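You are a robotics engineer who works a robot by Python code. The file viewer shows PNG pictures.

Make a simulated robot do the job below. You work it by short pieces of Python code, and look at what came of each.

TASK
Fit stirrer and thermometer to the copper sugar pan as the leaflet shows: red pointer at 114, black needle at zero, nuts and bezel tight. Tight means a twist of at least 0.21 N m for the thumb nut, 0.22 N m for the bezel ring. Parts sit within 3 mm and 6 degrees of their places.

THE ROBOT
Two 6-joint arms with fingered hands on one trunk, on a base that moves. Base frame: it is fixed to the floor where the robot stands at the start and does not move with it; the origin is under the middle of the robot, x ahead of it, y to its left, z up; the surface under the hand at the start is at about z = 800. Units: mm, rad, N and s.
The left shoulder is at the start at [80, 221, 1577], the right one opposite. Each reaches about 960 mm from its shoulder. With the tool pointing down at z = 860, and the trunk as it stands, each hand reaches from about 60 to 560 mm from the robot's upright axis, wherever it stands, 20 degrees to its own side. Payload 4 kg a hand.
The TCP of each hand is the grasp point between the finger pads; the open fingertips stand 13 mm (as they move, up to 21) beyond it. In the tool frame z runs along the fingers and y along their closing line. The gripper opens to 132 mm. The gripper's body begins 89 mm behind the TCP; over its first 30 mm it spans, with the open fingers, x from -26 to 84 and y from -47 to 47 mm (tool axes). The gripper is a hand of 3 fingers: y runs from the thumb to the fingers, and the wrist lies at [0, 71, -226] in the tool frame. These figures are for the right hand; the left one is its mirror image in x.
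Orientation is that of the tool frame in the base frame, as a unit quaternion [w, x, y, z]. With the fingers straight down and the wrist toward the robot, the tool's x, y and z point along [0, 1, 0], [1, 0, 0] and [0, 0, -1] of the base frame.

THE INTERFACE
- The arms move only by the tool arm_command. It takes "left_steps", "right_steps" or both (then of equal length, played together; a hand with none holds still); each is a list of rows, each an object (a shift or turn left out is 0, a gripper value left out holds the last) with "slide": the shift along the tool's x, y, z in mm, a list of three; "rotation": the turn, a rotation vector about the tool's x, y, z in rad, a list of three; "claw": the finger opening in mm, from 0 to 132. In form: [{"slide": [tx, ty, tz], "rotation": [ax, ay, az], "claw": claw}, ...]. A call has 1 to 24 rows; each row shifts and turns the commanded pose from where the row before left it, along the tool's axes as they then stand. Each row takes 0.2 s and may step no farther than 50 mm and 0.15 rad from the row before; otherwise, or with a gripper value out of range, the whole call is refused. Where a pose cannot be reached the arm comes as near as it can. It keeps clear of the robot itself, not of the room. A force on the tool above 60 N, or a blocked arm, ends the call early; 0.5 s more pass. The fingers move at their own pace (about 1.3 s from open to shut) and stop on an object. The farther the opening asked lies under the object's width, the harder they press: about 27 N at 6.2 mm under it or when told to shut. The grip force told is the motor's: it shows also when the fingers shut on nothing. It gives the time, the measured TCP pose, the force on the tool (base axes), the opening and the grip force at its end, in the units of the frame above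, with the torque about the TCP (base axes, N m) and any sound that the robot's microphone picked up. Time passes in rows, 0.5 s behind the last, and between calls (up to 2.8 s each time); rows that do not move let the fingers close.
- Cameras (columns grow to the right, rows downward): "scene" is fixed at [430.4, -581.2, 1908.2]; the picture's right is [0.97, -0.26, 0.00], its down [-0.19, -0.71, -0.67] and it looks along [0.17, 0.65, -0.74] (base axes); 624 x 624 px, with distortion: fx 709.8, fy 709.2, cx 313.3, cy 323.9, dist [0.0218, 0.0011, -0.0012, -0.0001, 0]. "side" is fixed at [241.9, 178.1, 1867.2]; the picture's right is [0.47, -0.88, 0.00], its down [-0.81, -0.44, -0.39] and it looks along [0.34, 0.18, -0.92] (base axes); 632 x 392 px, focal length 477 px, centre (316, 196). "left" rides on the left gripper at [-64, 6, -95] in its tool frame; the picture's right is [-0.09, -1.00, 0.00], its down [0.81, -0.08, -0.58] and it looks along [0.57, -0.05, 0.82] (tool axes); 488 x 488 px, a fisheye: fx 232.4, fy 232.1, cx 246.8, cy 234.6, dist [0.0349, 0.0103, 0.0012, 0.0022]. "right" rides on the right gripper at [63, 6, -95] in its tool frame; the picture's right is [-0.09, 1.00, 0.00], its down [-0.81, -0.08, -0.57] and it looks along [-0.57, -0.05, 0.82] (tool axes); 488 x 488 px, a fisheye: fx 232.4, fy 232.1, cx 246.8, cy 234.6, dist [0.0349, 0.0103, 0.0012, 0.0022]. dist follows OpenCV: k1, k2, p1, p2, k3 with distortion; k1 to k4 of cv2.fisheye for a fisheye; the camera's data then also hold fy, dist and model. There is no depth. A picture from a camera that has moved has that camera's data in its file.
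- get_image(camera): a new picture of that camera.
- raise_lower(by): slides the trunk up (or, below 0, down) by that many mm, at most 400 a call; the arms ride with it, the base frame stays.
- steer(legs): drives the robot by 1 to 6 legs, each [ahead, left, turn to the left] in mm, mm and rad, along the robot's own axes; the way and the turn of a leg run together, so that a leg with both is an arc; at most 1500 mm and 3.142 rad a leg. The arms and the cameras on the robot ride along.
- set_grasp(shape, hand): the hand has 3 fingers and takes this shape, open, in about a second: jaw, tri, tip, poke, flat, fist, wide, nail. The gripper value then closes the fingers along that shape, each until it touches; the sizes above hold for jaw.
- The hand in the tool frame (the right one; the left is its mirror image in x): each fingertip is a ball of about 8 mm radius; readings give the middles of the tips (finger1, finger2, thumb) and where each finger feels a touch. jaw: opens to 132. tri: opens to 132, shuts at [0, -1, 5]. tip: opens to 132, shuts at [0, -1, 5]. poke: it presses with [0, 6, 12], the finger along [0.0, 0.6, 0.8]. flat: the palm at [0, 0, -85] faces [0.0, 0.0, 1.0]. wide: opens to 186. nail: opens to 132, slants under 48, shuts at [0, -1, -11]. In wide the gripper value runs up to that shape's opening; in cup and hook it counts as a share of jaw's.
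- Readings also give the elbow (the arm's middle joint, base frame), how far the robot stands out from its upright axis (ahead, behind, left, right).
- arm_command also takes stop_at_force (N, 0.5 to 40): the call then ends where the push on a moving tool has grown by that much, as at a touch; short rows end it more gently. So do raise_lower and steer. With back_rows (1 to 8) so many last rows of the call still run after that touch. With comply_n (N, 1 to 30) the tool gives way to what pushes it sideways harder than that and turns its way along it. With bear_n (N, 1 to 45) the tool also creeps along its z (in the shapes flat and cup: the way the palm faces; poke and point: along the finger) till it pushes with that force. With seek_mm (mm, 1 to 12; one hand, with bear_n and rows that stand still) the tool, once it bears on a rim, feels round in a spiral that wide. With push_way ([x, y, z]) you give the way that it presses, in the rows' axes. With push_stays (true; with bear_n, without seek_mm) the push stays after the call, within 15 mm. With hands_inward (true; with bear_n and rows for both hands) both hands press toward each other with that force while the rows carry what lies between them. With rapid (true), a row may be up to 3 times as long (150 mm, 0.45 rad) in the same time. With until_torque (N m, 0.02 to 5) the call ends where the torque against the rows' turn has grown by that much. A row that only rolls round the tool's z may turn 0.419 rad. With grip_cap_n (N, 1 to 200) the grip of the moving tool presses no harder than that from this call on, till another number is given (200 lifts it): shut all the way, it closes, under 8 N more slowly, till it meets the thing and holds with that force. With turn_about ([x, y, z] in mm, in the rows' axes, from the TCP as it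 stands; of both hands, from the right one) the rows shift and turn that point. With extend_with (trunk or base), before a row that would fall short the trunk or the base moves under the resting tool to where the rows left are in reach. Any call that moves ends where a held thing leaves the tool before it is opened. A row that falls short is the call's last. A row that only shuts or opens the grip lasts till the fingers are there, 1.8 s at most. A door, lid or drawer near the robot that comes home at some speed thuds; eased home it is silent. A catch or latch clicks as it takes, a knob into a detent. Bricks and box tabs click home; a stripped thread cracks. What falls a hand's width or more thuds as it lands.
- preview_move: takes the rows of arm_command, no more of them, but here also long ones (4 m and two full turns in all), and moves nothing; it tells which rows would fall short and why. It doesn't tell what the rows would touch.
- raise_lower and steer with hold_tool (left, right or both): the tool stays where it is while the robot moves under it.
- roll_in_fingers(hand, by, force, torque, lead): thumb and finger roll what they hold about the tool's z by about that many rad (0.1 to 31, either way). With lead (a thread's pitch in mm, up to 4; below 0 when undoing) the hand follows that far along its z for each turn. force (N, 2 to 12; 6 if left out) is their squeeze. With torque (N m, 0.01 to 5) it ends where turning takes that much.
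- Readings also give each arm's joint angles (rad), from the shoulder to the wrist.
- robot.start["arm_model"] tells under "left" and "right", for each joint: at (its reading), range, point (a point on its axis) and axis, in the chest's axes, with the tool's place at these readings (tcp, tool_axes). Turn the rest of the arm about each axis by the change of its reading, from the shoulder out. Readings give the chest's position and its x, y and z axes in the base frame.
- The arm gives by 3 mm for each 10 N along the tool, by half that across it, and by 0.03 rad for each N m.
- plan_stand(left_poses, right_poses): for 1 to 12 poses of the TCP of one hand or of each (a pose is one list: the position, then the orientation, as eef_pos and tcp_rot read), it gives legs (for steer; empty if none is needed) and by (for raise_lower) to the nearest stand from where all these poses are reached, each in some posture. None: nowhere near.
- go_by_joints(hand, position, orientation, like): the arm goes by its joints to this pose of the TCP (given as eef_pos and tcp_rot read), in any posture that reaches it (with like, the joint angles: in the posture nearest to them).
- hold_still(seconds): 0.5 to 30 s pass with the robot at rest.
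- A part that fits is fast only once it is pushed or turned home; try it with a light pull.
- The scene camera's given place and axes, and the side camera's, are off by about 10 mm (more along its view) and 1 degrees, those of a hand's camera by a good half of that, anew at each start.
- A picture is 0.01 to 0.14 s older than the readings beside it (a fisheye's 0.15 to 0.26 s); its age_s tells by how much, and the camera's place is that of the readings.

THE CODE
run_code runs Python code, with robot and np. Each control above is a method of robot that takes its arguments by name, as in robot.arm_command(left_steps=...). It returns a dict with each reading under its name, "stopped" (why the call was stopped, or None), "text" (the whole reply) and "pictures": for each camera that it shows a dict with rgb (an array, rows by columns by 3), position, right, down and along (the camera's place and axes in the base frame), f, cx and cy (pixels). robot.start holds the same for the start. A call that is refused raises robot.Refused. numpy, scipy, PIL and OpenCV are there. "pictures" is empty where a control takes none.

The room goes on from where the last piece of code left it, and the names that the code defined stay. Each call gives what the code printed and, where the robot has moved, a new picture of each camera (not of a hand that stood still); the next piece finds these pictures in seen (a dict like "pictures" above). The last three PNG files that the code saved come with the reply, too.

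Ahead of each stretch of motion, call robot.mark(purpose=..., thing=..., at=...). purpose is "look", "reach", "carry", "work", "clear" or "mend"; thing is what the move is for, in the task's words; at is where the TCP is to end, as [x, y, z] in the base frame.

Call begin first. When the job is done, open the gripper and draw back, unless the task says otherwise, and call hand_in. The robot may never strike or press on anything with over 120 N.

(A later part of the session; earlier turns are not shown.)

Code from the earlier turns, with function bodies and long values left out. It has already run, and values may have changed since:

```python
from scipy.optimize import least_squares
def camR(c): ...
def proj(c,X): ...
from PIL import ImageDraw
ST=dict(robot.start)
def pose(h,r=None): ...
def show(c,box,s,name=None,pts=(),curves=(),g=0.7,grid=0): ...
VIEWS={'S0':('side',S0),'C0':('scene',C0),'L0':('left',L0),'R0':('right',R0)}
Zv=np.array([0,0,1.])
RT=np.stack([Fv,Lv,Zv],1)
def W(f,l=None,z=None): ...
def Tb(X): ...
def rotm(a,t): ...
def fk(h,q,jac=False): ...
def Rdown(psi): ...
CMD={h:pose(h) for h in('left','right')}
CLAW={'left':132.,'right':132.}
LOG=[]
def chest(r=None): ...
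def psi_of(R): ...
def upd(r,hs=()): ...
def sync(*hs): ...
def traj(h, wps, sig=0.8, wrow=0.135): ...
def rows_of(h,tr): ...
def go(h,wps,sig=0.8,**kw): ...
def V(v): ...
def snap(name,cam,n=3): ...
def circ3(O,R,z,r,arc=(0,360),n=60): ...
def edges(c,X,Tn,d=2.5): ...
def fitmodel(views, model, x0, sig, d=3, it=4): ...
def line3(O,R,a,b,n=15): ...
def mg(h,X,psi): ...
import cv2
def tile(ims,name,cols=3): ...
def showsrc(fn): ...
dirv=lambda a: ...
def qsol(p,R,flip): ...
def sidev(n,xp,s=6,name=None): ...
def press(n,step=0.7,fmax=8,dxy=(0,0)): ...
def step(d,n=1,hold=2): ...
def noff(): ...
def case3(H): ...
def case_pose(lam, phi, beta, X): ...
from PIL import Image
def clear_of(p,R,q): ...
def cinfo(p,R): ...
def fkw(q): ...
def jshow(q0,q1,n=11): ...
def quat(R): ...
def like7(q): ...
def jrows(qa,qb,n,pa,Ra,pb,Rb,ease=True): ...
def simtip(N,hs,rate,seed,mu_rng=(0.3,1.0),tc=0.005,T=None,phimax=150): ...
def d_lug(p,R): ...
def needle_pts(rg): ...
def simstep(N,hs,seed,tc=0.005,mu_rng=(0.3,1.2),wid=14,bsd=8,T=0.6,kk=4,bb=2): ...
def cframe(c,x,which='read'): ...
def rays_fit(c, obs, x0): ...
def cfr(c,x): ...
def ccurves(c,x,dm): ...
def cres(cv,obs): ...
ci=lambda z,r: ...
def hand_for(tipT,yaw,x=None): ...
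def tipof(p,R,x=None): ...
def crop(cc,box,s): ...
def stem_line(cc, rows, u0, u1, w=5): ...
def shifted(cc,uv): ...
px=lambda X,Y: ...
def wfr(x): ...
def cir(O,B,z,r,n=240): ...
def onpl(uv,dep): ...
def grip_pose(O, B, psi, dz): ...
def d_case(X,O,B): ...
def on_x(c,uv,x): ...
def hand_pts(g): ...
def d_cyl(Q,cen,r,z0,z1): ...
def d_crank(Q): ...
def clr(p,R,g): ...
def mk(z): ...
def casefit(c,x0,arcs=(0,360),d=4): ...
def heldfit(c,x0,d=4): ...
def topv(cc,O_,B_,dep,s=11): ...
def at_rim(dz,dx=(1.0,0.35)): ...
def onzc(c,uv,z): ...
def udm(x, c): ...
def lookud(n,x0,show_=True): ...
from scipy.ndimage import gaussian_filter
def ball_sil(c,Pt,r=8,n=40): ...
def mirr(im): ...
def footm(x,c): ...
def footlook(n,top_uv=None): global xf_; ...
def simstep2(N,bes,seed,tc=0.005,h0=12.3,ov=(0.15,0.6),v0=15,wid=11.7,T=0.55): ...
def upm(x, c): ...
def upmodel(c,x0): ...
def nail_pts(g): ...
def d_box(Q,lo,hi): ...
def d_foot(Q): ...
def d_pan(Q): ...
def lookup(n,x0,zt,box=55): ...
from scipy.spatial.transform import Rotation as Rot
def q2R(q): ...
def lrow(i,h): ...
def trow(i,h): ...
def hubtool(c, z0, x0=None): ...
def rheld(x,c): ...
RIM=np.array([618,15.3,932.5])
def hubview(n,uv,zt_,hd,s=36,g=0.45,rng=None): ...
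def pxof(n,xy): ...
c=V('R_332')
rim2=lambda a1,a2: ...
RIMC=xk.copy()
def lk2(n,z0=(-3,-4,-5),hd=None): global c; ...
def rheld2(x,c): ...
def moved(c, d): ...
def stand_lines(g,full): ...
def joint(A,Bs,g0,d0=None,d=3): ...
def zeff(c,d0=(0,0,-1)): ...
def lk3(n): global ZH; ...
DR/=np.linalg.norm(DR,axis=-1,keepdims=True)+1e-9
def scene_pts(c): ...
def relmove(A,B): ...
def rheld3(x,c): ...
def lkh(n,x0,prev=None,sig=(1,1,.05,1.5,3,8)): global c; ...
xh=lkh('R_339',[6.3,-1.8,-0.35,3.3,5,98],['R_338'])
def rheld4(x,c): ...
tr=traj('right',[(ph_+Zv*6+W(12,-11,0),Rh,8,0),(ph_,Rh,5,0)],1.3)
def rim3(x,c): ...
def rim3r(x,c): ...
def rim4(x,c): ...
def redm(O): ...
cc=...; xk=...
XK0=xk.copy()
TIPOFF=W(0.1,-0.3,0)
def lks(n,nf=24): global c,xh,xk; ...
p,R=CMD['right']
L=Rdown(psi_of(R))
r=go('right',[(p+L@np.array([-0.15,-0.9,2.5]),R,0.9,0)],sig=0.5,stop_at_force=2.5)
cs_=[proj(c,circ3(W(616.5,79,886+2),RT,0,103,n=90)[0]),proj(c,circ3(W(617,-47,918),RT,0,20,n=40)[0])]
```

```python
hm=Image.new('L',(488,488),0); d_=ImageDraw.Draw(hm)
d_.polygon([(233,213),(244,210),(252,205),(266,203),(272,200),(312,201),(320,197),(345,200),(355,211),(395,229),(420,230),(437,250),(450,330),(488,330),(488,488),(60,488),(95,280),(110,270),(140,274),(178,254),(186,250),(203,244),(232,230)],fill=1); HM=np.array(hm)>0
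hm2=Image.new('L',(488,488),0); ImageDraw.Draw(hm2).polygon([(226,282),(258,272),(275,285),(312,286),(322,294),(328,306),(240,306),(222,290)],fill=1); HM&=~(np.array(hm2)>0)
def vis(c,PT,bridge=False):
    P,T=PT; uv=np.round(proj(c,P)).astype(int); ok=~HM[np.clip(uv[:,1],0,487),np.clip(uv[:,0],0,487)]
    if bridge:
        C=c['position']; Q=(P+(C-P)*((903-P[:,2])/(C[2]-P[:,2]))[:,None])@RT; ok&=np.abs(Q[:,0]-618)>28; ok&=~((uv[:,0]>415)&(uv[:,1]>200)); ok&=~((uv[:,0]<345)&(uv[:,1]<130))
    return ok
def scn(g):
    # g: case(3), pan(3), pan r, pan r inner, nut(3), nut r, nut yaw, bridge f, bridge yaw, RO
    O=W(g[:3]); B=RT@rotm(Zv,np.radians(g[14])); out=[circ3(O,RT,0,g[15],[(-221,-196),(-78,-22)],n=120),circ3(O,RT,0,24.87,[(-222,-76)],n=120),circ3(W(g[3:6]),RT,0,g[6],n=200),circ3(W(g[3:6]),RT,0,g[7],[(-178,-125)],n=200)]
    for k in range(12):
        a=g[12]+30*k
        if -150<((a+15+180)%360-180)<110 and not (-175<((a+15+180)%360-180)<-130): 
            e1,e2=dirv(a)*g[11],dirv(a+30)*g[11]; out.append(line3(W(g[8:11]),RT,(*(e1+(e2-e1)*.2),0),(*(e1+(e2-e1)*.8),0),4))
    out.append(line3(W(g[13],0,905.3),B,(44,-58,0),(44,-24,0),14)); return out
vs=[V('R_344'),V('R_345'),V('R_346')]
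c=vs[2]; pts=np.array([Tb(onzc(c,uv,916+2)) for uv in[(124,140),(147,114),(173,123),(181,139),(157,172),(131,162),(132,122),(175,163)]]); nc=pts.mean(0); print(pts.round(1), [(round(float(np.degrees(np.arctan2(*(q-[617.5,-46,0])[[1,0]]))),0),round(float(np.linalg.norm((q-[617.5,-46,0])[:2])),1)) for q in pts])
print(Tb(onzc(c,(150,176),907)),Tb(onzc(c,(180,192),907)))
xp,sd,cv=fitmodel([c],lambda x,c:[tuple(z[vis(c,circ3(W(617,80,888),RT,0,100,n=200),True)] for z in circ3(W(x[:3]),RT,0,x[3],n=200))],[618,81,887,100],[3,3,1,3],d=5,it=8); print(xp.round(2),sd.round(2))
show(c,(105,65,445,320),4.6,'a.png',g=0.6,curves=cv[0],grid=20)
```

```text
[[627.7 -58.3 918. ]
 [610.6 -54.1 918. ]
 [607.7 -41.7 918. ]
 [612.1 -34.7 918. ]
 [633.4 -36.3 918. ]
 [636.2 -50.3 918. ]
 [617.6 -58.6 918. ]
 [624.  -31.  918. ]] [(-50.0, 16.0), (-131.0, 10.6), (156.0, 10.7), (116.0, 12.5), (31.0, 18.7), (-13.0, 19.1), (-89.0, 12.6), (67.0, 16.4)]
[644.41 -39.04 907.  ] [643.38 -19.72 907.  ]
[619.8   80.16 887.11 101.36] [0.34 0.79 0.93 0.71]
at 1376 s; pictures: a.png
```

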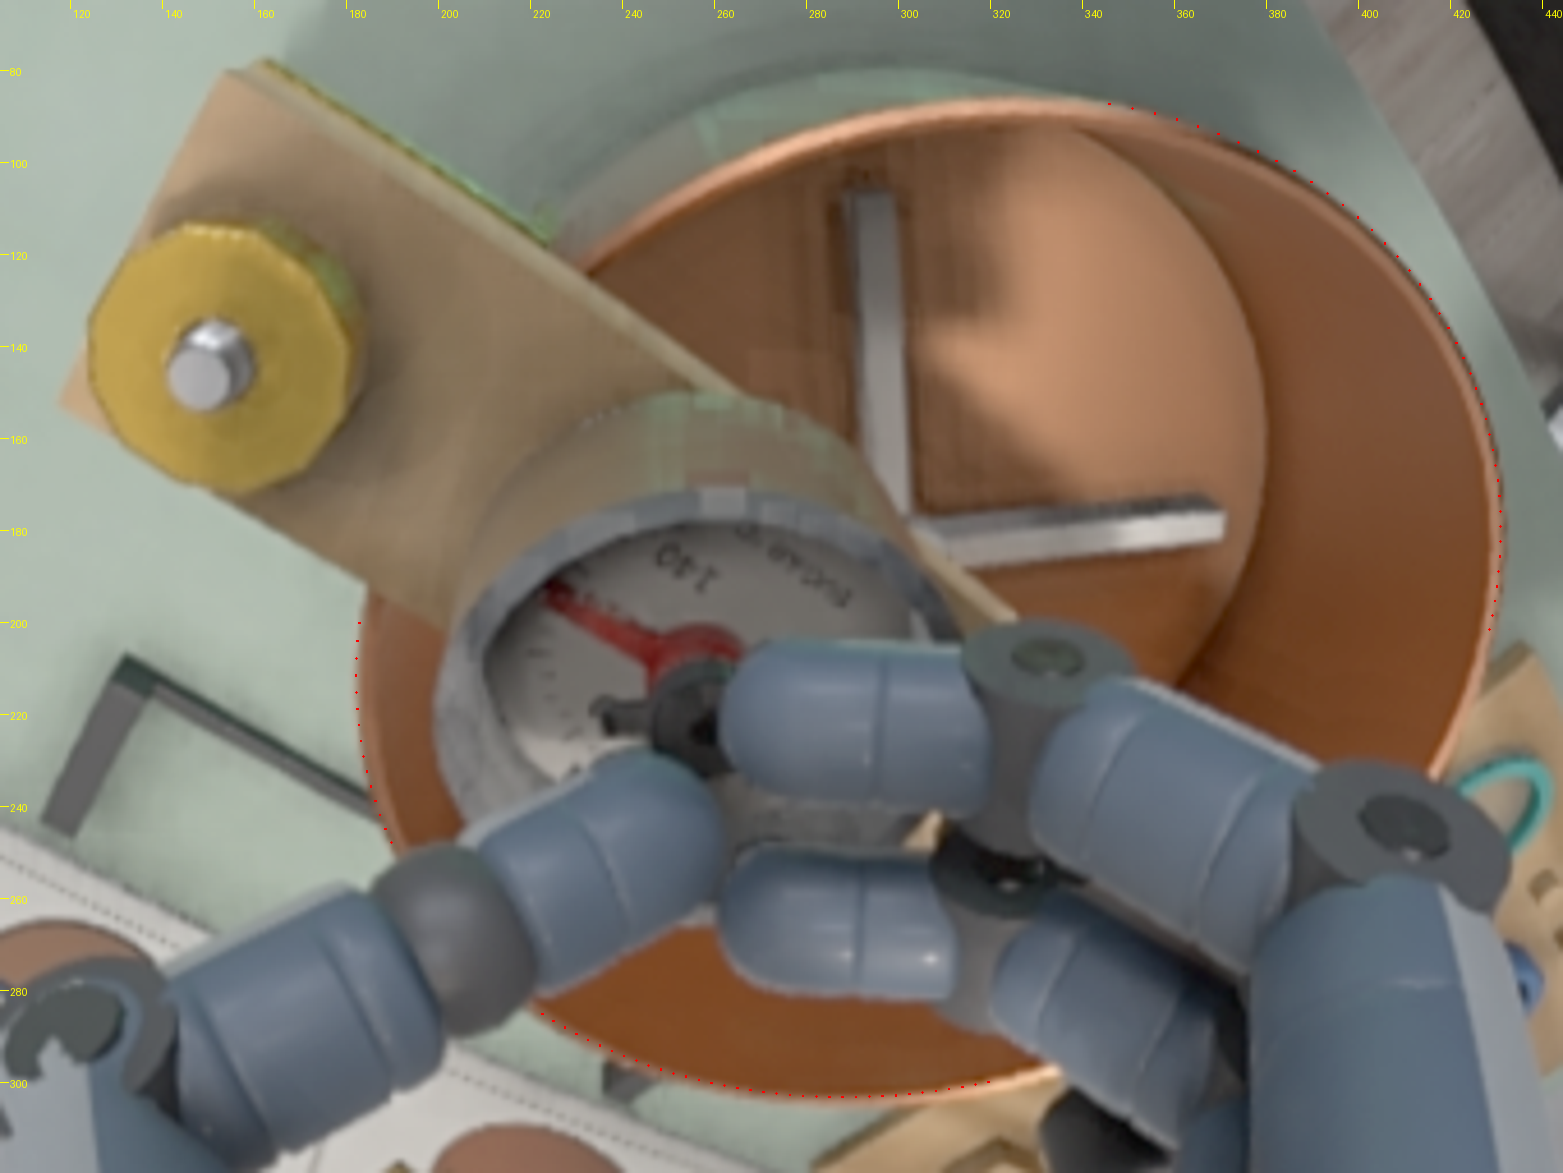

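```python
def edge_tmpl(c,regs,thr=7):
    I=gaussian_filter(np.sqrt(np.clip(c['f32'],1,255))*16,(0.7,0.7,0)); gy,gx=np.gradient(I,axis=(0,1)); Jxx,Jyy,Jxy=(gx*gx).sum(2),(gy*gy).sum(2),(gx*gy).sum(2)
    th=0.5*np.arctan2(2*Jxy,Jxx-Jyy); G=np.sqrt(Jxx+Jyy).astype(np.float32); vv,uu=np.mgrid[0:488,0:488].astype(np.float32); nx,ny=np.cos(th).astype(np.float32),np.sin(th).astype(np.float32)
    pk=(G>=cv2.remap(G,uu+nx,vv+ny,1))&(G>=cv2.remap(G,uu-nx,vv-ny,1))&(G>thr*1.7)&~cv2.dilate(HM.astype(np.uint8),np.ones((15,15))).astype(bool)
    D=DR@camR(c).T; C=c['position']; Ps,Ts=[],[]
    for poly,z in regs:
        m=Image.new('L',(488,488),0); ImageDraw.Draw(m).polygon(poly,fill=1); M=pk&(np.array(m)>0); v_,u_=np.nonzero(M); pk&=~M
        P=C+D[v_,u_]*((z-C[2])/D[v_,u_,2])[:,None]; du,dv_=(D[v_,u_+1]-D[v_,u_-1])/2,(D[v_+1,u_]-D[v_-1,u_])/2; D2=D[v_,u_]+0.3*(-ny[v_,u_,None]*du+nx[v_,u_,None]*dv_); T=C+D2*((z-C[2])/D2[:,2])[:,None]-P; T/=np.linalg.norm(T,axis=1)[:,None]
        e=edges(c,P,T,1.2); ok=e[2]>0.5; dd=e[0]-np.stack([u_,v_],1); D3=D[v_,u_]+dd[:,:1]*du+dd[:,1:]*dv_; P=C+D3*((z-C[2])/D3[:,2])[:,None]; Ps.append(P[ok]); Ts.append(T[ok])
    return np.concatenate(Ps),np.concatenate(Ts)
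ref=V('R_346')
regs=[([(138,131),(163,131),(163,156),(138,156)],925),([(122,150),(122,130),(140,111),(160,111),(150,130),(137,135),(139,157),(162,156),(165,135),(182,135),(178,163),(158,173),(135,167)],916),([(112,152),(148,76),(158,78),(120,156)],907),([(158,174),(186,188),(184,196),(154,180)],907),
 ([(283,100),(303,100),(303,172),(288,172)],832),([(308,172),(375,168),(375,188),(315,192)],832),([(235,112),(280,86),(350,82),(400,100),(436,150),(436,200),(422,200),(418,150),(392,112),(340,96),(290,98),(240,124)],887),([(178,198),(188,198),(194,250),(182,250)],887),([(228,284),(320,292),(320,308),(260,306),(224,292)],887),
 ([(207,205),(222,186),(255,175),(285,178),(303,193),(299,196),(282,184),(256,181),(226,190),(212,208)],934.5),([(195,205),(202,205),(203,236),(196,236)],934.5),([(112,240),(128,205),(176,232),(172,242),(136,222),(122,248)],808)]
TP_,TT_=edge_tmpl(ref,regs); print(len(TP_))
def relpose(cB,d0):
    x,sd,cv=fitmodel([cB],lambda x,c:moved(c,x)([(TP_,TT_)]),[*d0,0,0,0],[2,2,2,.3,.3,.3],d=2.5,it=7); return x,sd,cv
L=Rdown(133.5)
for n,d0 in[('R_346',(0,0,0)),('R_345',(.9,.5,1.4)),('R_344',(1.5,.1,-.3))]:
    cc=V(n); x,sd,cv=relpose(cc,d0); dp=cc['tool'][0]+RT@x[:3]-ref['tool'][0]; print(n,x.round(2),sd.round(2),'tool moved from R_346 (level axes)',(dp@L).round(2))
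    m_=(lambda x_,c:[tuple(z[vis(c,a)] for z in a) for a in rim4(x_,c)]); xk_,sd,_=fitmodel([cc],m_,XK0,[2,2,2],d=4,it=8); xr,sdr,_=fitmodel([cc],redm(W(xk_)),[0,0],[1,1],d=2,it=6)
    Rd=Rot.from_rotvec(RT@np.radians(x[3:6])).as_matrix(); p=cc['tool'][0]; print('    rim in R_346 frame',Tb(p+RT@x[:3]+Rd@(W(xk_)-p)).round(2),'red',xr.round(2),'read z - eff z %.2f'%(cc['read'][0][2]-p[2]-x[2]))
show(cc,(105,65,445,320),4.6,'a.png',g=0.6,curves=cv[0])
```

```text
1785
R_346 [-0.   -0.    0.01  0.   -0.    0.01] [0.02 0.01 0.03 0.02 0.02 0.01] tool moved from R_346 (level axes) [ 0.01  0.   -0.01]
Traceback (most recent call last):
  File "code662", line 21, in <module>
    m_=(lambda x_,c:[tuple(z[vis(c,a)] for z in a) for a in rim4(x_,c)]); xk_,sd,_=fitmodel([cc],m_,XK0,[2,2,2],d=4,it=8); xr,sdr,_=fitmodel([cc],redm(W(xk_)),[0,0],[1,1],d=2,it=6)
                                                                                   ~~~~~~~~^^^^^^^^^^^^^^^^^^^^^^^^^^^^^^
  File "code23", line 20, in fitmodel
    s=least_squares(g,x,x_scale=sig); x=s.x
  File "code23", line 19, in g
    r=f(x); return np.r_[np.sign(r)*np.sqrt(np.log1p(r*r)),(x-x0)/sig]
  File "code23", line 17, in f
    def f(x): return np.concatenate([((proj(c,pts(x,c)[0])-e[0])*e[1]).sum(1)*e[2]/0.5 for c,e in zip(views,E)])
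                                       ~~~~~~~~~~~~~~~~~~~^~~~~
ValueError: operands could not be broadcast together with shapes (54,2) (58,2)
at 1376 s; pictures: none, as the robot has not moved
```

```python
def rimfit(cc,x0):
    ms=[vis(cc,a) for a in rim4(x0,cc)]; return fitmodel([cc],lambda x_,c:[(a[0][m],a[1][m]) for a,m in zip(rim4(x_,c),ms)],x0,[2,2,2],d=3,it=8)
for n,d0 in[('R_346',(0,0,0)),('R_345',(.9,.5,1.4)),('R_344',(1.5,.1,-.3))]:
    cc=V(n); x,sd,cv=relpose(cc,d0); dp=cc['tool'][0]+RT@x[:3]-ref['tool'][0]; print(n,x.round(2),sd.round(2),'tool moved from R_346 (level axes)',(dp@L).round(2))
    xk_,sd,_=rimfit(cc,np.array([619.7,16,934.7])-x[:3]); xr,sdr,_=fitmodel([cc],redm(W(xk_)),[0,0],[1,1],d=2,it=6)
    Rd=Rot.from_rotvec(RT@np.radians(x[3:6])).as_matrix(); p=cc['tool'][0]; print('    rim in R_346 frame',Tb(p+RT@x[:3]+Rd@(W(xk_)-p)).round(2),sd.round(2),'red',xr.round(2),'read z - eff z %.2f'%(cc['read'][0][2]-p[2]-x[2]))
show(cc,(105,65,445,320),4.6,'a.png',g=0.6,curves=cv[0])
```

```text
R_346 [-0.   -0.    0.01  0.   -0.    0.01] [0.02 0.01 0.03 0.02 0.02 0.01] tool moved from R_346 (level axes) [ 0.01  0.   -0.01]
    rim in R_346 frame [619.66  15.93 935.27] [0.13 0.08 0.29] red [ 0.05 -0.32] read z - eff z -0.27
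R_345 [ 0.97  0.56  1.3  -0.04  0.    0.04] [0.02 0.02 0.03 0.02 0.02 0.01] tool moved from R_346 (level axes) [-0.94  0.64 -3.8 ]
    rim in R_346 frame [619.84  16.01 934.95] [0.11 0.07 0.26] red [ 0.01 -0.14] read z - eff z -1.96
R_344 [ 1.75  0.28 -0.57 -0.11 -0.03  0.05] [0.03 0.02 0.04 0.02 0.02 0.01] tool moved from R_346 (level axes) [-1.87 -0.9  -8.53]
    rim in R_346 frame [619.93  16.03 934.97] [0.09 0.07 0.24] red [ 0.   -0.18] read z - eff z -2.50
at 1376 s; pictures: a.png
```

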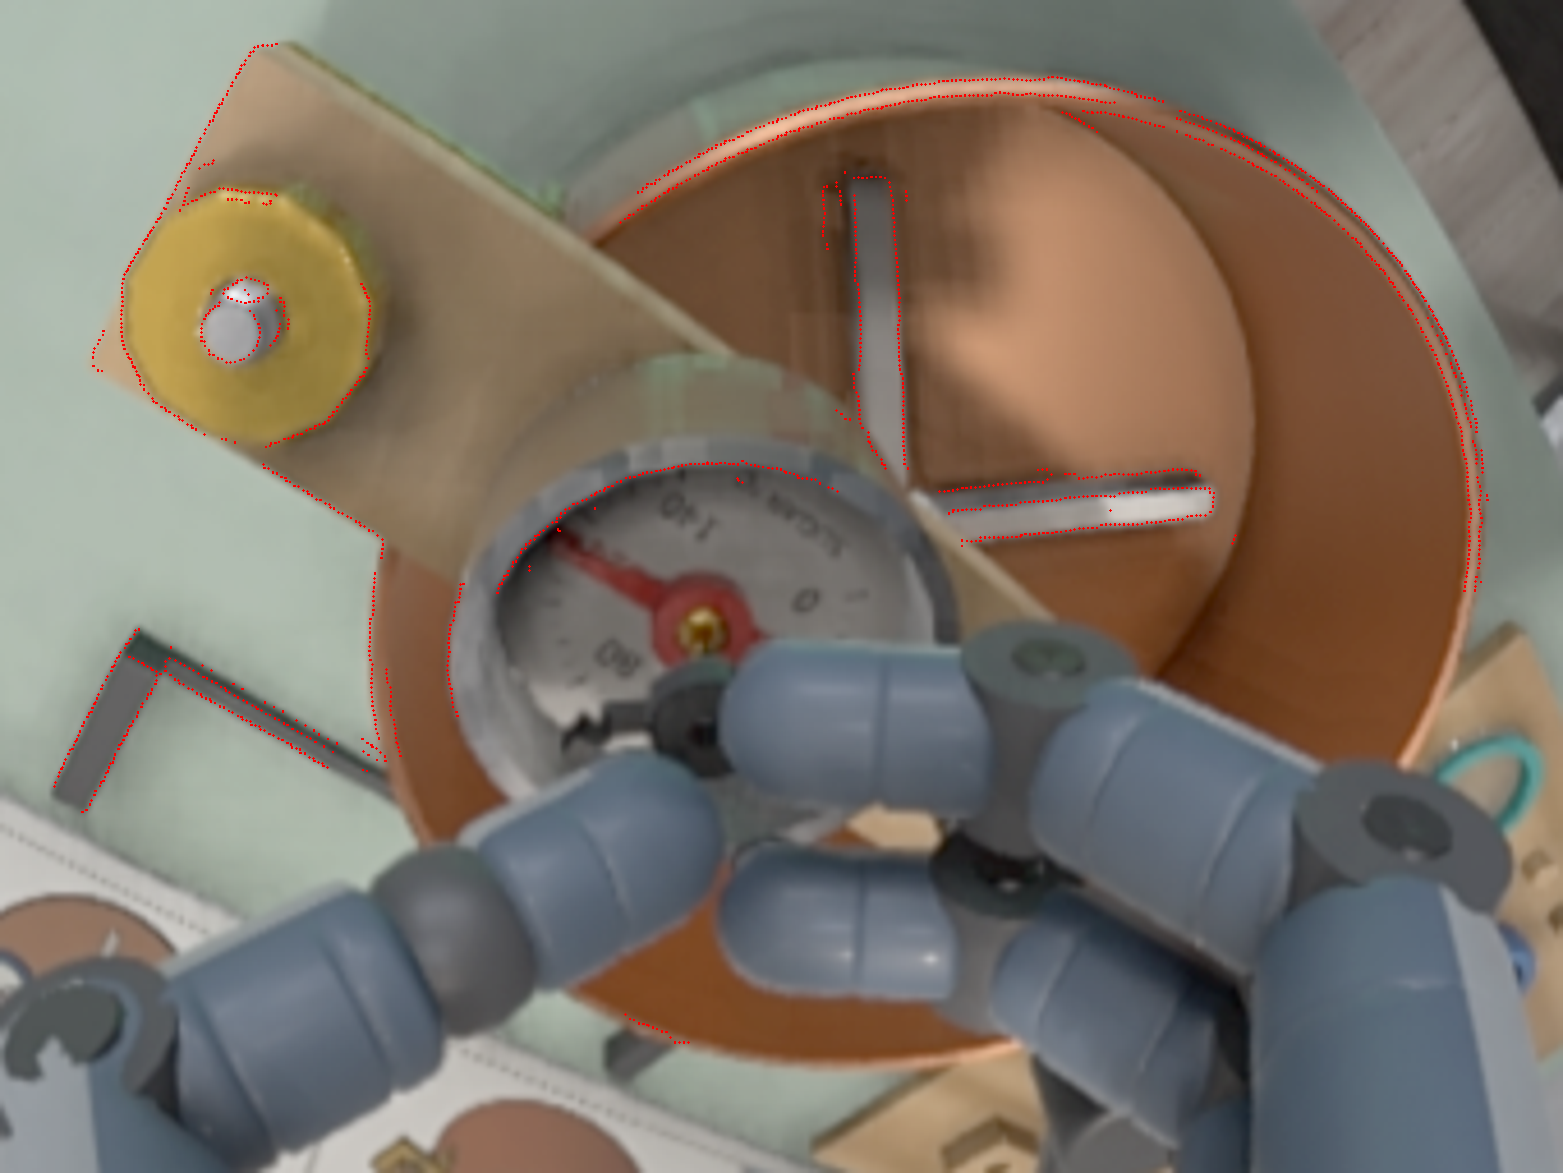

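```python
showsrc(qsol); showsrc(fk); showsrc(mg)
pc,Rc=chest()
def qof(p,R,q0):
    f=lambda q:np.r_[fk('right',q)[0]-p,Rot.from_matrix(fk('right',q)[1]@R.T).as_rotvec()*300]
    return least_squares(f,q0).x
```

```text
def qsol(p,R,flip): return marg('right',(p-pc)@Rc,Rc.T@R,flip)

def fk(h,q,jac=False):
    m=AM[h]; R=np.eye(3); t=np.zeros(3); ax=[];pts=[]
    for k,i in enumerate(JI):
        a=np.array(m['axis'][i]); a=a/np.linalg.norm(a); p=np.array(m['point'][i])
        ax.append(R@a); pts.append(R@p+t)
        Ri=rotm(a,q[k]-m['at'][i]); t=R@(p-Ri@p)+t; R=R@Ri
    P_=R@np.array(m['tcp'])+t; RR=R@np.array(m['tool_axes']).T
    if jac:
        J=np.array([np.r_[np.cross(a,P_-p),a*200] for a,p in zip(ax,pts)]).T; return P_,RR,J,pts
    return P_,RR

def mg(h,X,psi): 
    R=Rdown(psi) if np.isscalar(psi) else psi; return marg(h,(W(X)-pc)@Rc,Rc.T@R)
at 1376 s; pictures: none, as the robot has not moved
```

```python
def qcmd(p,R): return np.array(mg('right',Tb(p),R)[1])
def qerr(cc,x):
    p,R=cc['tool']; q=qcmd(p,R); J=fk('right',q,True)[2]
    e=np.r_[Rc.T@(RT@x[:3]),Rc.T@(RT@np.radians(x[3:6]))*200]; return q,np.linalg.solve(J,e),J
qprev=qcmd(*V('R_343')['tool']); qprev=qcmd(tr[-4][0],tr[-4][1]); HIST=[]
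for n,d0 in[('R_344',(1.5,.1,-.3)),('R_345',(.9,.5,1.4)),('R_346',(0,0,0))]:
    cc=V(n); x,sd,cv=relpose(cc,d0); q,e,J=qerr(cc,x); print(n,'dq cmd (mrad)',((q-qprev)*1e3).round(1),'err rel R_346',(e*1e3).round(2)); qprev=q; HIST.append((q,e))
print('q',q.round(3)); print('mm per mrad (level tool axes) by joint'); print(((Rc@J[:3]).T@L/1e3).round(2))
print([LOG[i]['chest position'] if 'chest position' in LOG[i] else None for i in range(-4,0)])
```

```text
R_344 dq cmd (mrad) [-16.1   0.5  -6.1  -0.3  -5.8  16.1] err rel R_346 [ 2.28  4.38 -6.05 -1.69  2.39 -2.02]
R_345 dq cmd (mrad) [ -2.6   1.  -20.3  -0.4  13.4  14.1] err rel R_346 [ 0.76  2.57  1.34 -0.35 -2.6  -3.93]
R_346 dq cmd (mrad) [ 2.8  1.2 -8.4 -0.2  7.4  2.3] err rel R_346 [-0.03 -0.06  0.06 -0.05  0.07 -0.01]
q [-0.84 -0.16  1.69 -0.68 -1.53 -1.44]
mm per mrad (level tool axes) by joint
[[ 0.04 -0.34 -0.  ]
 [-0.65  0.05 -0.33]
 [-0.28  0.02 -0.35]
 [ 0.02  0.23  0.07]
 [-0.22  0.03 -0.01]
 [-0.09 -0.   -0.01]]
[[240.6, 143.6, 1583.3], [240.4, 143.7, 1583.3], [240.4, 143.6, 1583.3], [240.4, 143.4, 1583.9]]
at 1376 s; pictures: none, as the robot has not moved
```

```python
RIM0=W(619.85,16.0,935.0); TIP0=RIM0-Zv*4.6+W(0.02,-0.2,0); XREL=[np.zeros(6)]
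def lkt(n,nf=24,d0=None):
    global c,xh,xrel
    c=snap(n,'right',nf); p,R=c['tool']; L=Rdown(133.5); best=None
    for dd in([0,0,0],XREL[-1][:3],XREL[-1][:3]+[0,0,1.2],XREL[-1][:3]-[0,0,1.2]):
        x,sd,cv=relpose(c,dd); P_,T_=moved(c,x)([(TP_,TT_)])[0]; e=edges(c,P_,T_,1.2); sc=(e[2]*np.exp(-((proj(c,P_)-e[0])**2).sum(1)/0.3)).sum()
        if best is None or sc>best[0]: best=(sc,x)
    xrel=x=best[1]; XREL.append(x); tip=moved(c,x)([(TIP0[None],Zv[None])])[0][0][0]
    xh,sdh,cvh=fitmodel([c],rheld4,[7.05,-.75,-.35,1,2.5,89.5,5.92],[1,1,.02,3,3,4,.03],d=1.6,it=8)
    hb=xh[:3]+[-0.28,-0.05,0.45]; dv=(p+R@hb-tip)@L; dv0=(p+R@np.array([6.77,-0.8,0.1])-tip)@L
    print('score %.0f'%best[0],'rel',x.round(2),'held',xh.round(2)); print('hub - tip (z down)',dv.round(2),'if not shifted in the pinch',dv0.round(2),'px diff',(np.ravel(proj(c,p+R@hb))-np.ravel(proj(c,tip))).round(2))
    ex=[proj(c,circ3(tip,RT,0,1.5,n=16)[0]),proj(c,circ3(tip,RT,-8.6,6.05,n=30)[0])]; ks=[k for k in VIEWS if k.startswith('R_3')]
    tile([show(V(ks[-2]),(230,196,274,238),14,g=0.45,grid=10),show(c,(230,196,274,238),14,g=0.45,grid=10),show(c,(230,196,274,238),14,g=0.45,curves=cvh[0]+ex)],'b.png',3); return dv
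def nudge(dx,dy,dz,v=0.5,**kw):
    p,R=CMD['right']; t=traj('right',[(p+Rdown(133.5)@np.array([dx,dy,dz]),R,v,CLAW['right'])],0.4)
    r=upd(robot.arm_command(right_steps=rows_of('right',t)+[{},{}],**kw)); CMD['right']=(t[-1][0],t[-1][1])
    if r.get('stopped'): sync('right')
    print(r['stopped'],'F',(np.array(r.get('right_mean force',r['right_wrist_force']))@Rdown(133.5)).round(2),ST['right_fingertips'],r.get('right_touch'),r.get('heard')); return r
r=nudge(-0.9,-0.1,0.2); dv=lkt('R_347')
```

```text
None F [ 0.18  0.17 -0.05] [[12.0, 7.4, -9.8], [-11.9, 5.3, -11.6], [-0.8, -8.5, -12.0]] [[9.6, 4.1, -2.7], None, [4.6, -6.0, -1.9]] None
score 1477 rel [-0.02 -0.   -0.06  0.02 -0.03  0.01] held [ 6.72 -0.8  -0.35  1.31 -0.79 89.74  5.92]
hub - tip (z down) [-0.48 -0.09  0.63] if not shifted in the pinch [-0.16 -0.04  0.65] px diff [-0.22  0.06]
at 1377 s; pictures: scene, side, b.png
```

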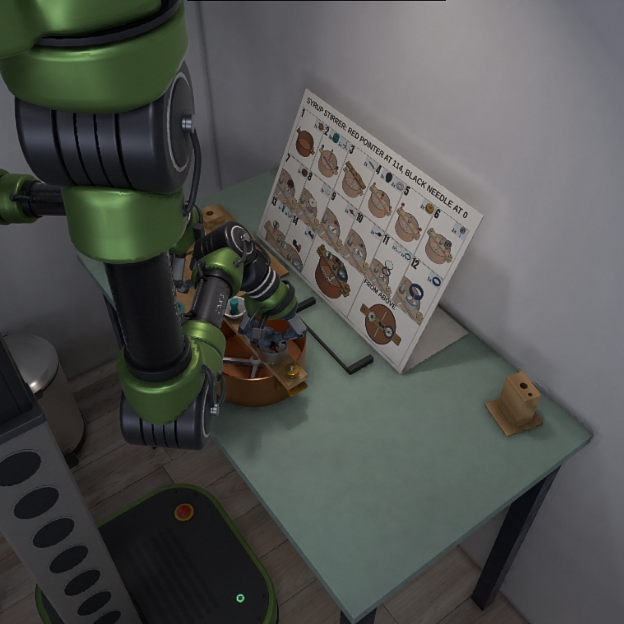

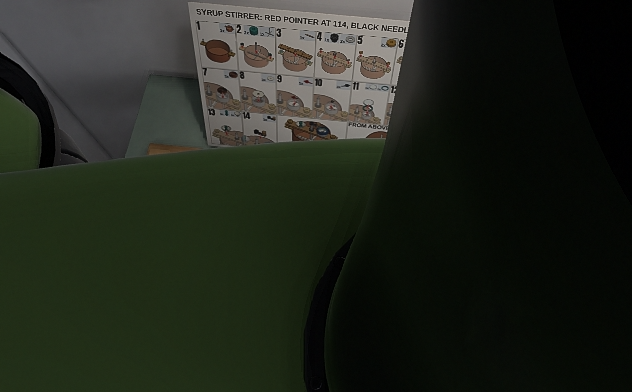

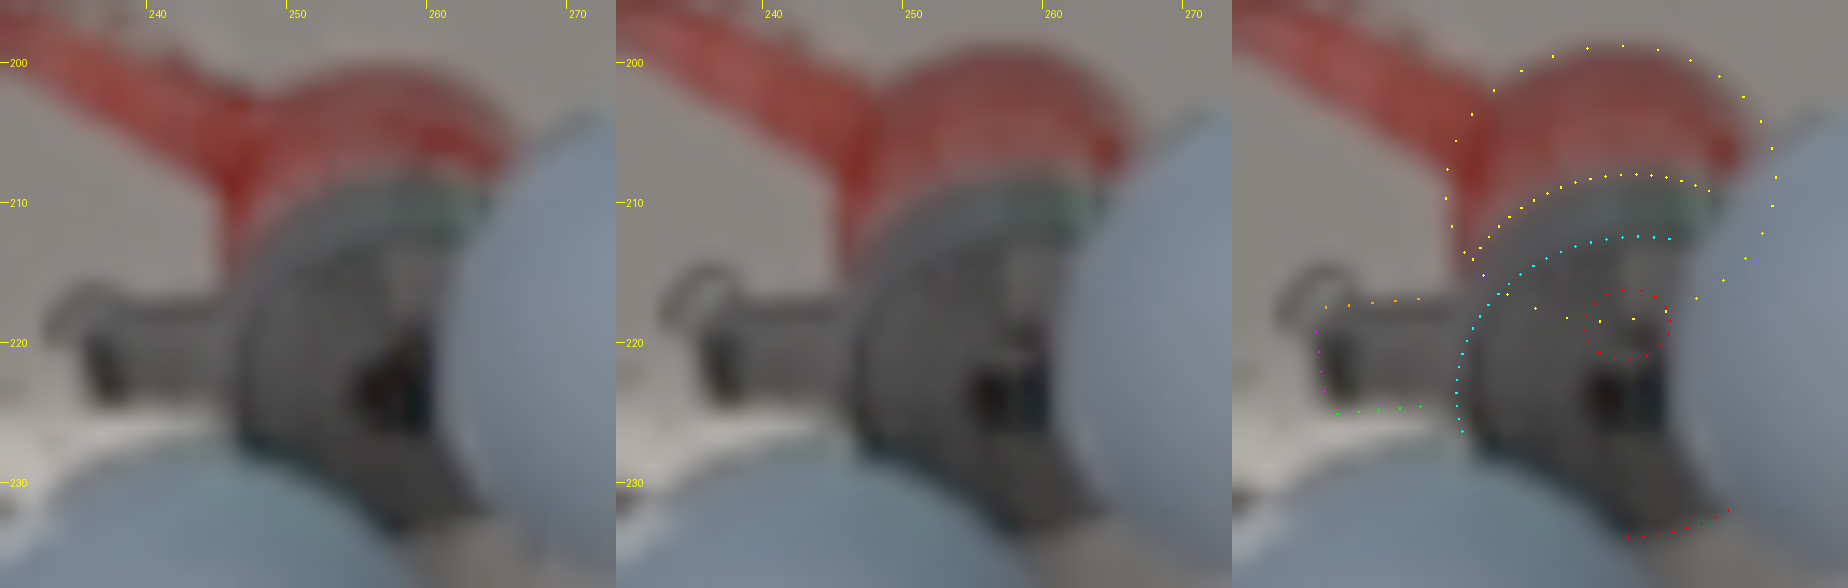

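```python
r=nudge(-0.15,0.05,1.2); dv=lkt('R_348')
```

```text
None F [-0.48 -0.23  0.02] [[12.0, 7.4, -9.8], [-11.9, 5.3, -11.6], [-0.8, -8.5, -12.0]] [[9.3, 4.7, -3.7], None, [5.0, -6.4, -2.1]] None
score 1506 rel [ 0.01  0.46 -0.54  0.03 -0.01  0.02] held [ 7.02 -0.75 -0.35  2.19 -0.25 89.28  5.93]
hub - tip (z down) [-0.68  0.32  2.33] if not shifted in the pinch [-0.65  0.32  2.33] px diff [ 0.42 -1.77]
at 1379 s; pictures: scene, side, b.png
```

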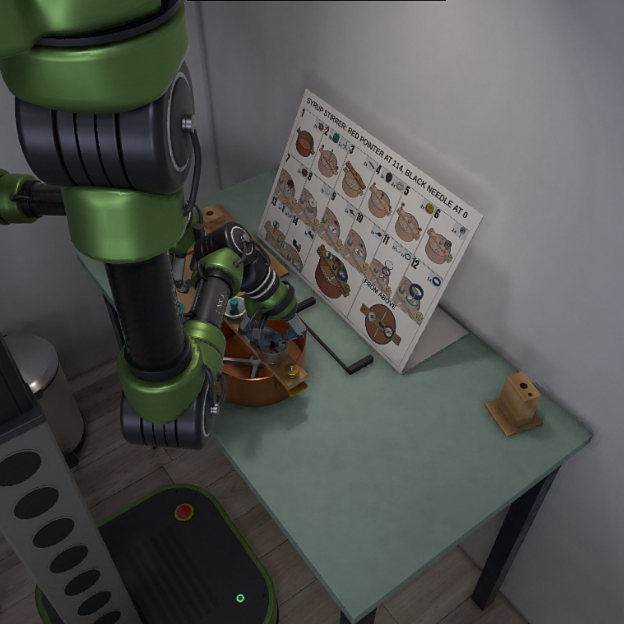

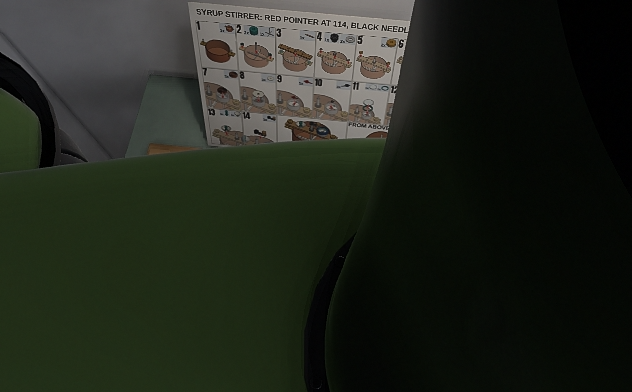

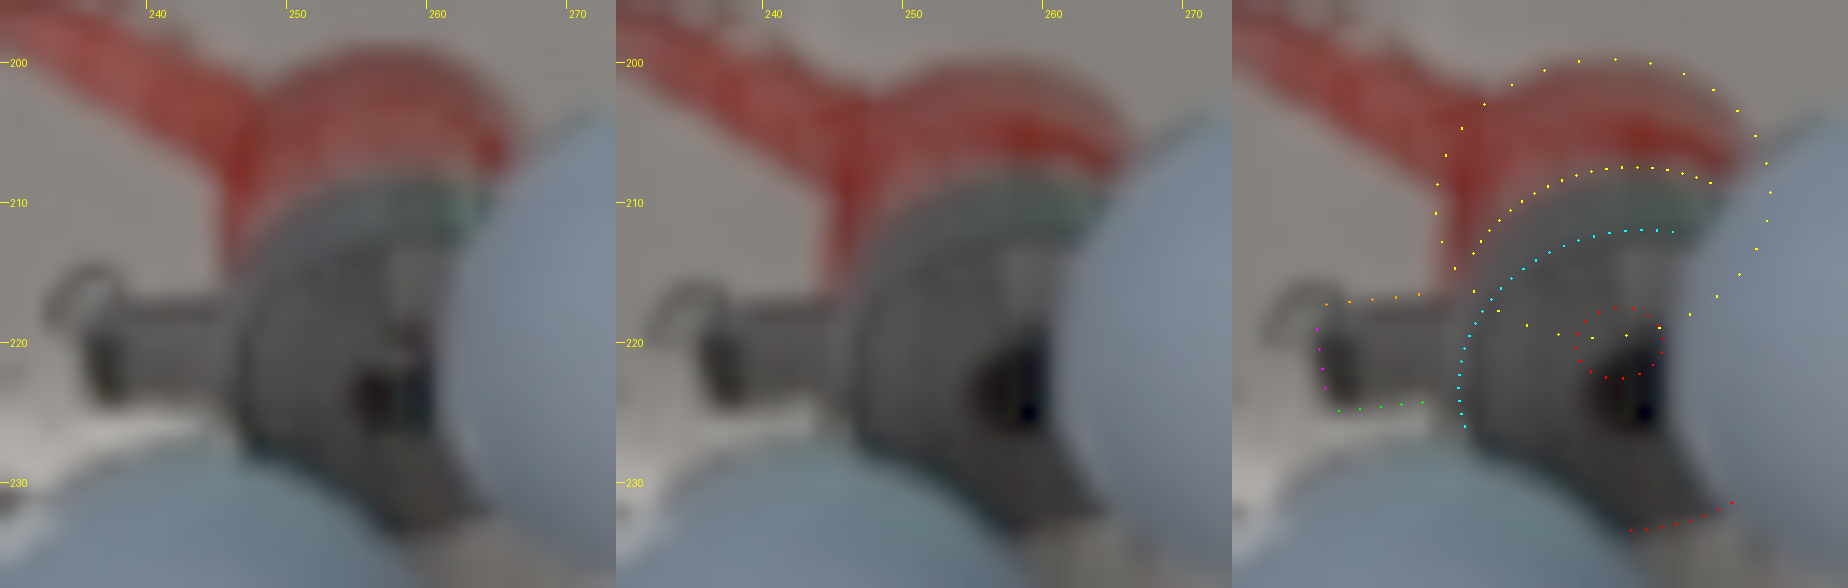

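```python
c=snap('R_348','right',80)
def chk(ns,box=(250,212,266,230),s=30,gain=2.2):
    ims=[]
    for n in ns:
        f=V(n)['f32'][box[1]:box[3],box[0]:box[2]]; ims.append(Image.fromarray(np.clip(f*gain*1.6,0,255).astype(np.uint8)).resize((f.shape[1]*s,f.shape[0]*s),Image.BICUBIC))
    for n in ns:
        f=V(n)['f32'][box[1]:box[3],box[0]:box[2]]; y=(f[...,0]+f[...,1])/2-f[...,2]; ims.append(Image.fromarray(np.clip(100+y*14,0,255).astype(np.uint8)).convert('RGB').resize((f.shape[1]*s,f.shape[0]*s),Image.BICUBIC))
    tile(ims,'a.png',len(ns))
chk(['R_344','R_346','R_347','R_348'])
for n in['R_344','R_346','R_347','R_348']: print(n,V(n)['f32'][219:225,257:259].mean(1).round(0).tolist())
cl=snap('L320','left',40); ul=np.ravel(proj(cl,W(RIM))); show(cl,(ul[0]-36,ul[1]-30,ul[0]+36,ul[1]+30),13,'b.png',g=0.6)
```

```text
R_344 [[16.0, 16.0, 16.0], [17.0, 17.0, 17.0], [21.0, 20.0, 21.0], [11.0, 11.0, 11.0], [5.0, 4.0, 4.0], [4.0, 4.0, 4.0]]
R_346 [[15.0, 14.0, 14.0], [12.0, 11.0, 11.0], [7.0, 6.0, 6.0], [4.0, 3.0, 3.0], [3.0, 3.0, 3.0], [4.0, 3.0, 3.0]]
R_347 [[14.0, 13.0, 13.0], [14.0, 13.0, 13.0], [17.0, 16.0, 16.0], [10.0, 9.0, 9.0], [5.0, 4.0, 4.0], [4.0, 4.0, 4.0]]
R_348 [[15.0, 14.0, 14.0], [10.0, 10.0, 10.0], [4.0, 4.0, 4.0], [2.0, 2.0, 2.0], [2.0, 2.0, 2.0], [3.0, 2.0, 2.0]]
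at 1379 s; pictures: a.png, b.png
```

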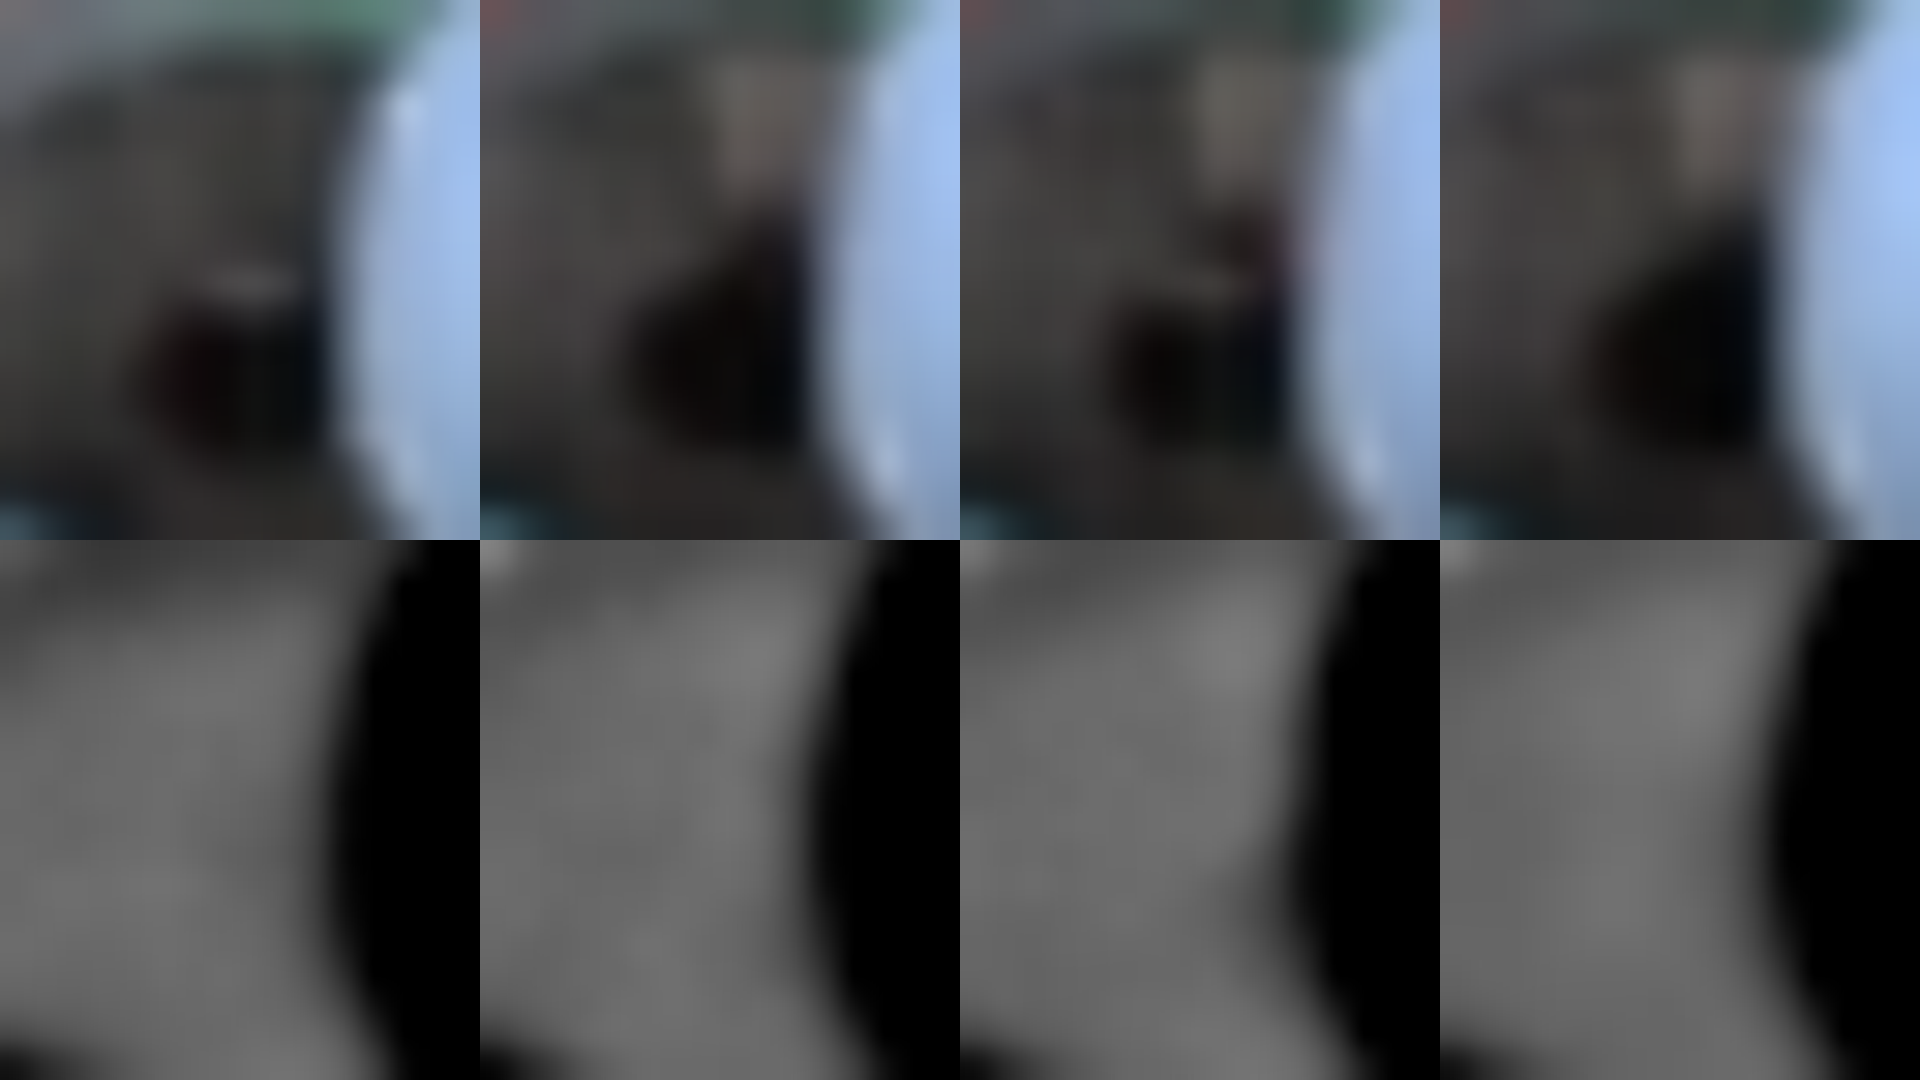

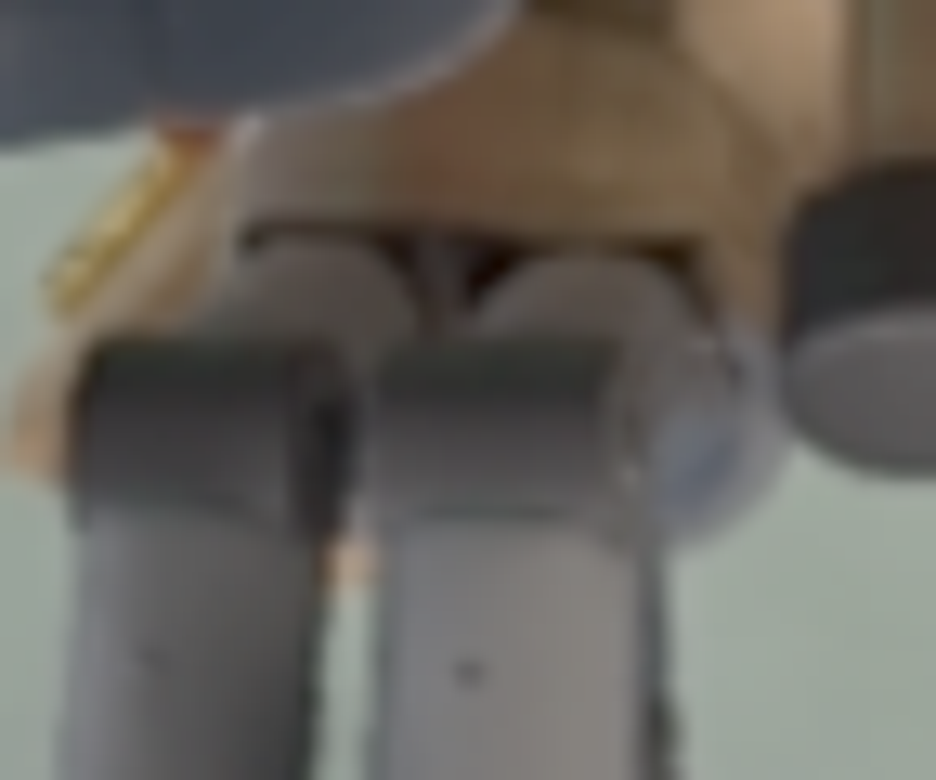

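```python
r=nudge(0.0,-0.25,1.1); dv=lkt('R_349'); print(Tb(pose('right')[0]))
```

```text
None F [0.19 0.05 0.37] [[12.0, 7.4, -9.8], [-11.9, 5.3, -11.6], [-0.8, -8.5, -12.0]] [[10.0, 3.3, -2.7], None, [5.3, -5.5, -2.4]] None
score 1431 rel [ 0.61  0.65  0.37  0.11 -0.01  0.03] held [ 6.84 -0.85 -0.35  1.11  1.49 89.59  5.93]
hub - tip (z down) [-1.43 -0.32  2.52] if not shifted in the pinch [-1.22 -0.21  2.53] px diff [-0.85 -0.63]
[623.14  19.92 927.7 ]
at 1380 s; pictures: scene, side, b.png
```

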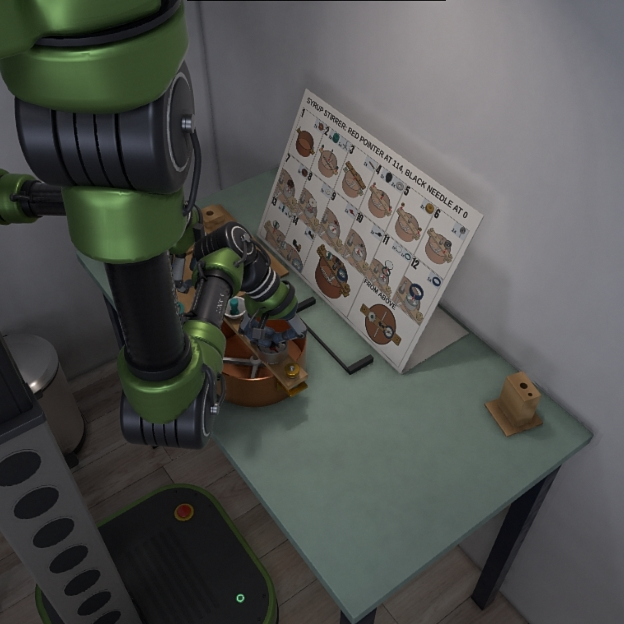

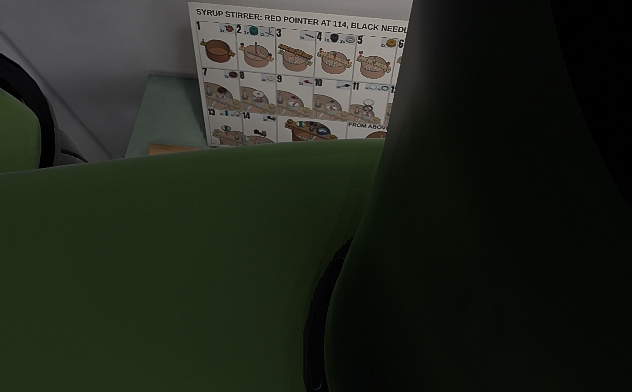

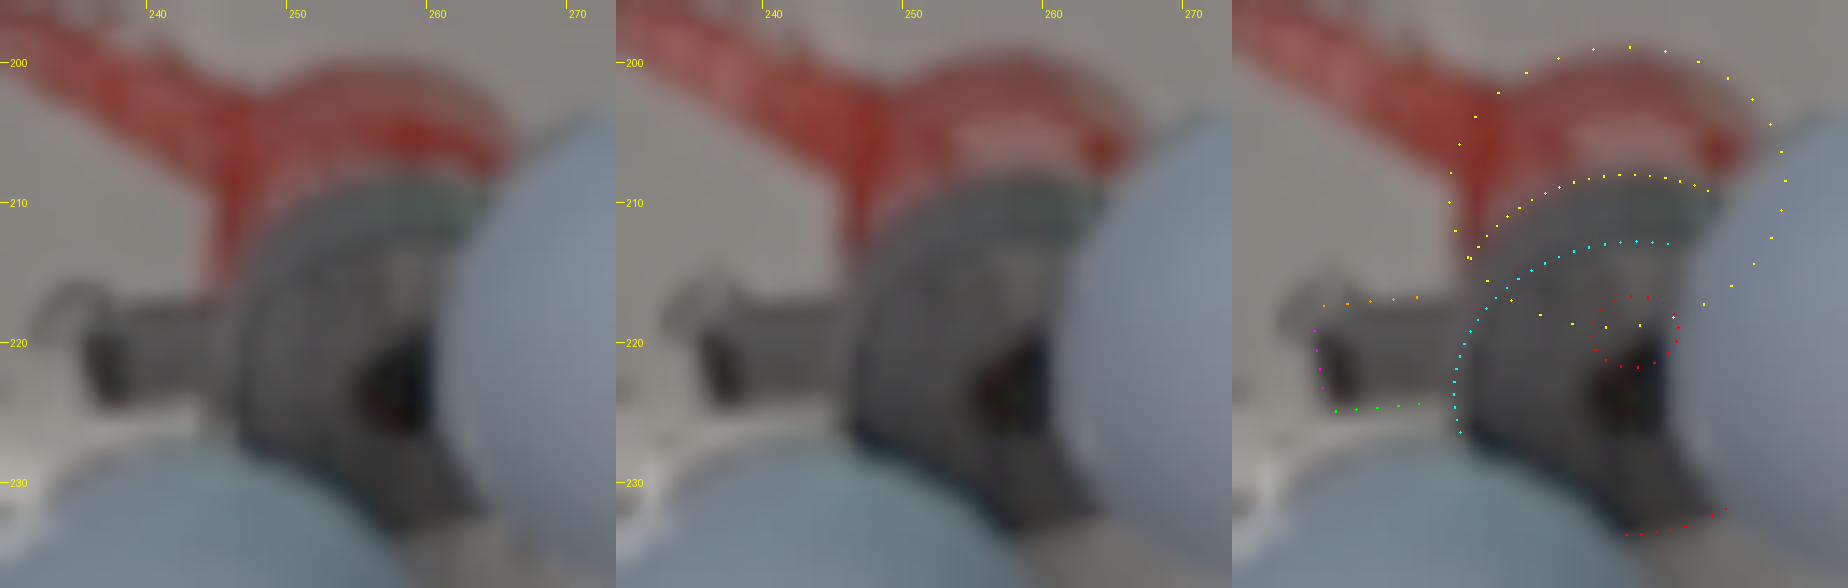

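```python
r=nudge(0.15,0.1,1.2); dv=lkt('R_350'); print(Tb(pose('right')[0]))
```

```text
None F [ 1.5   0.14 -3.19] [[12.0, 7.4, -9.8], [-11.9, 5.3, -11.6], [-0.8, -8.5, -12.0]] [[10.4, 8.2, -4.5], None, [4.9, -5.9, -2.2]] None
score 1368 rel [0.84 1.05 0.07 0.13 0.02 0.05] held [ 6.82 -0.85 -0.35  1.17 -0.86 90.3   5.91]
hub - tip (z down) [-1.74 -0.08  4.01] if not shifted in the pinch [-1.51  0.01  4.03] px diff [-0.54 -2.02]
[623.33  22.   924.5 ]
at 1381 s; pictures: scene, side, b.png
```

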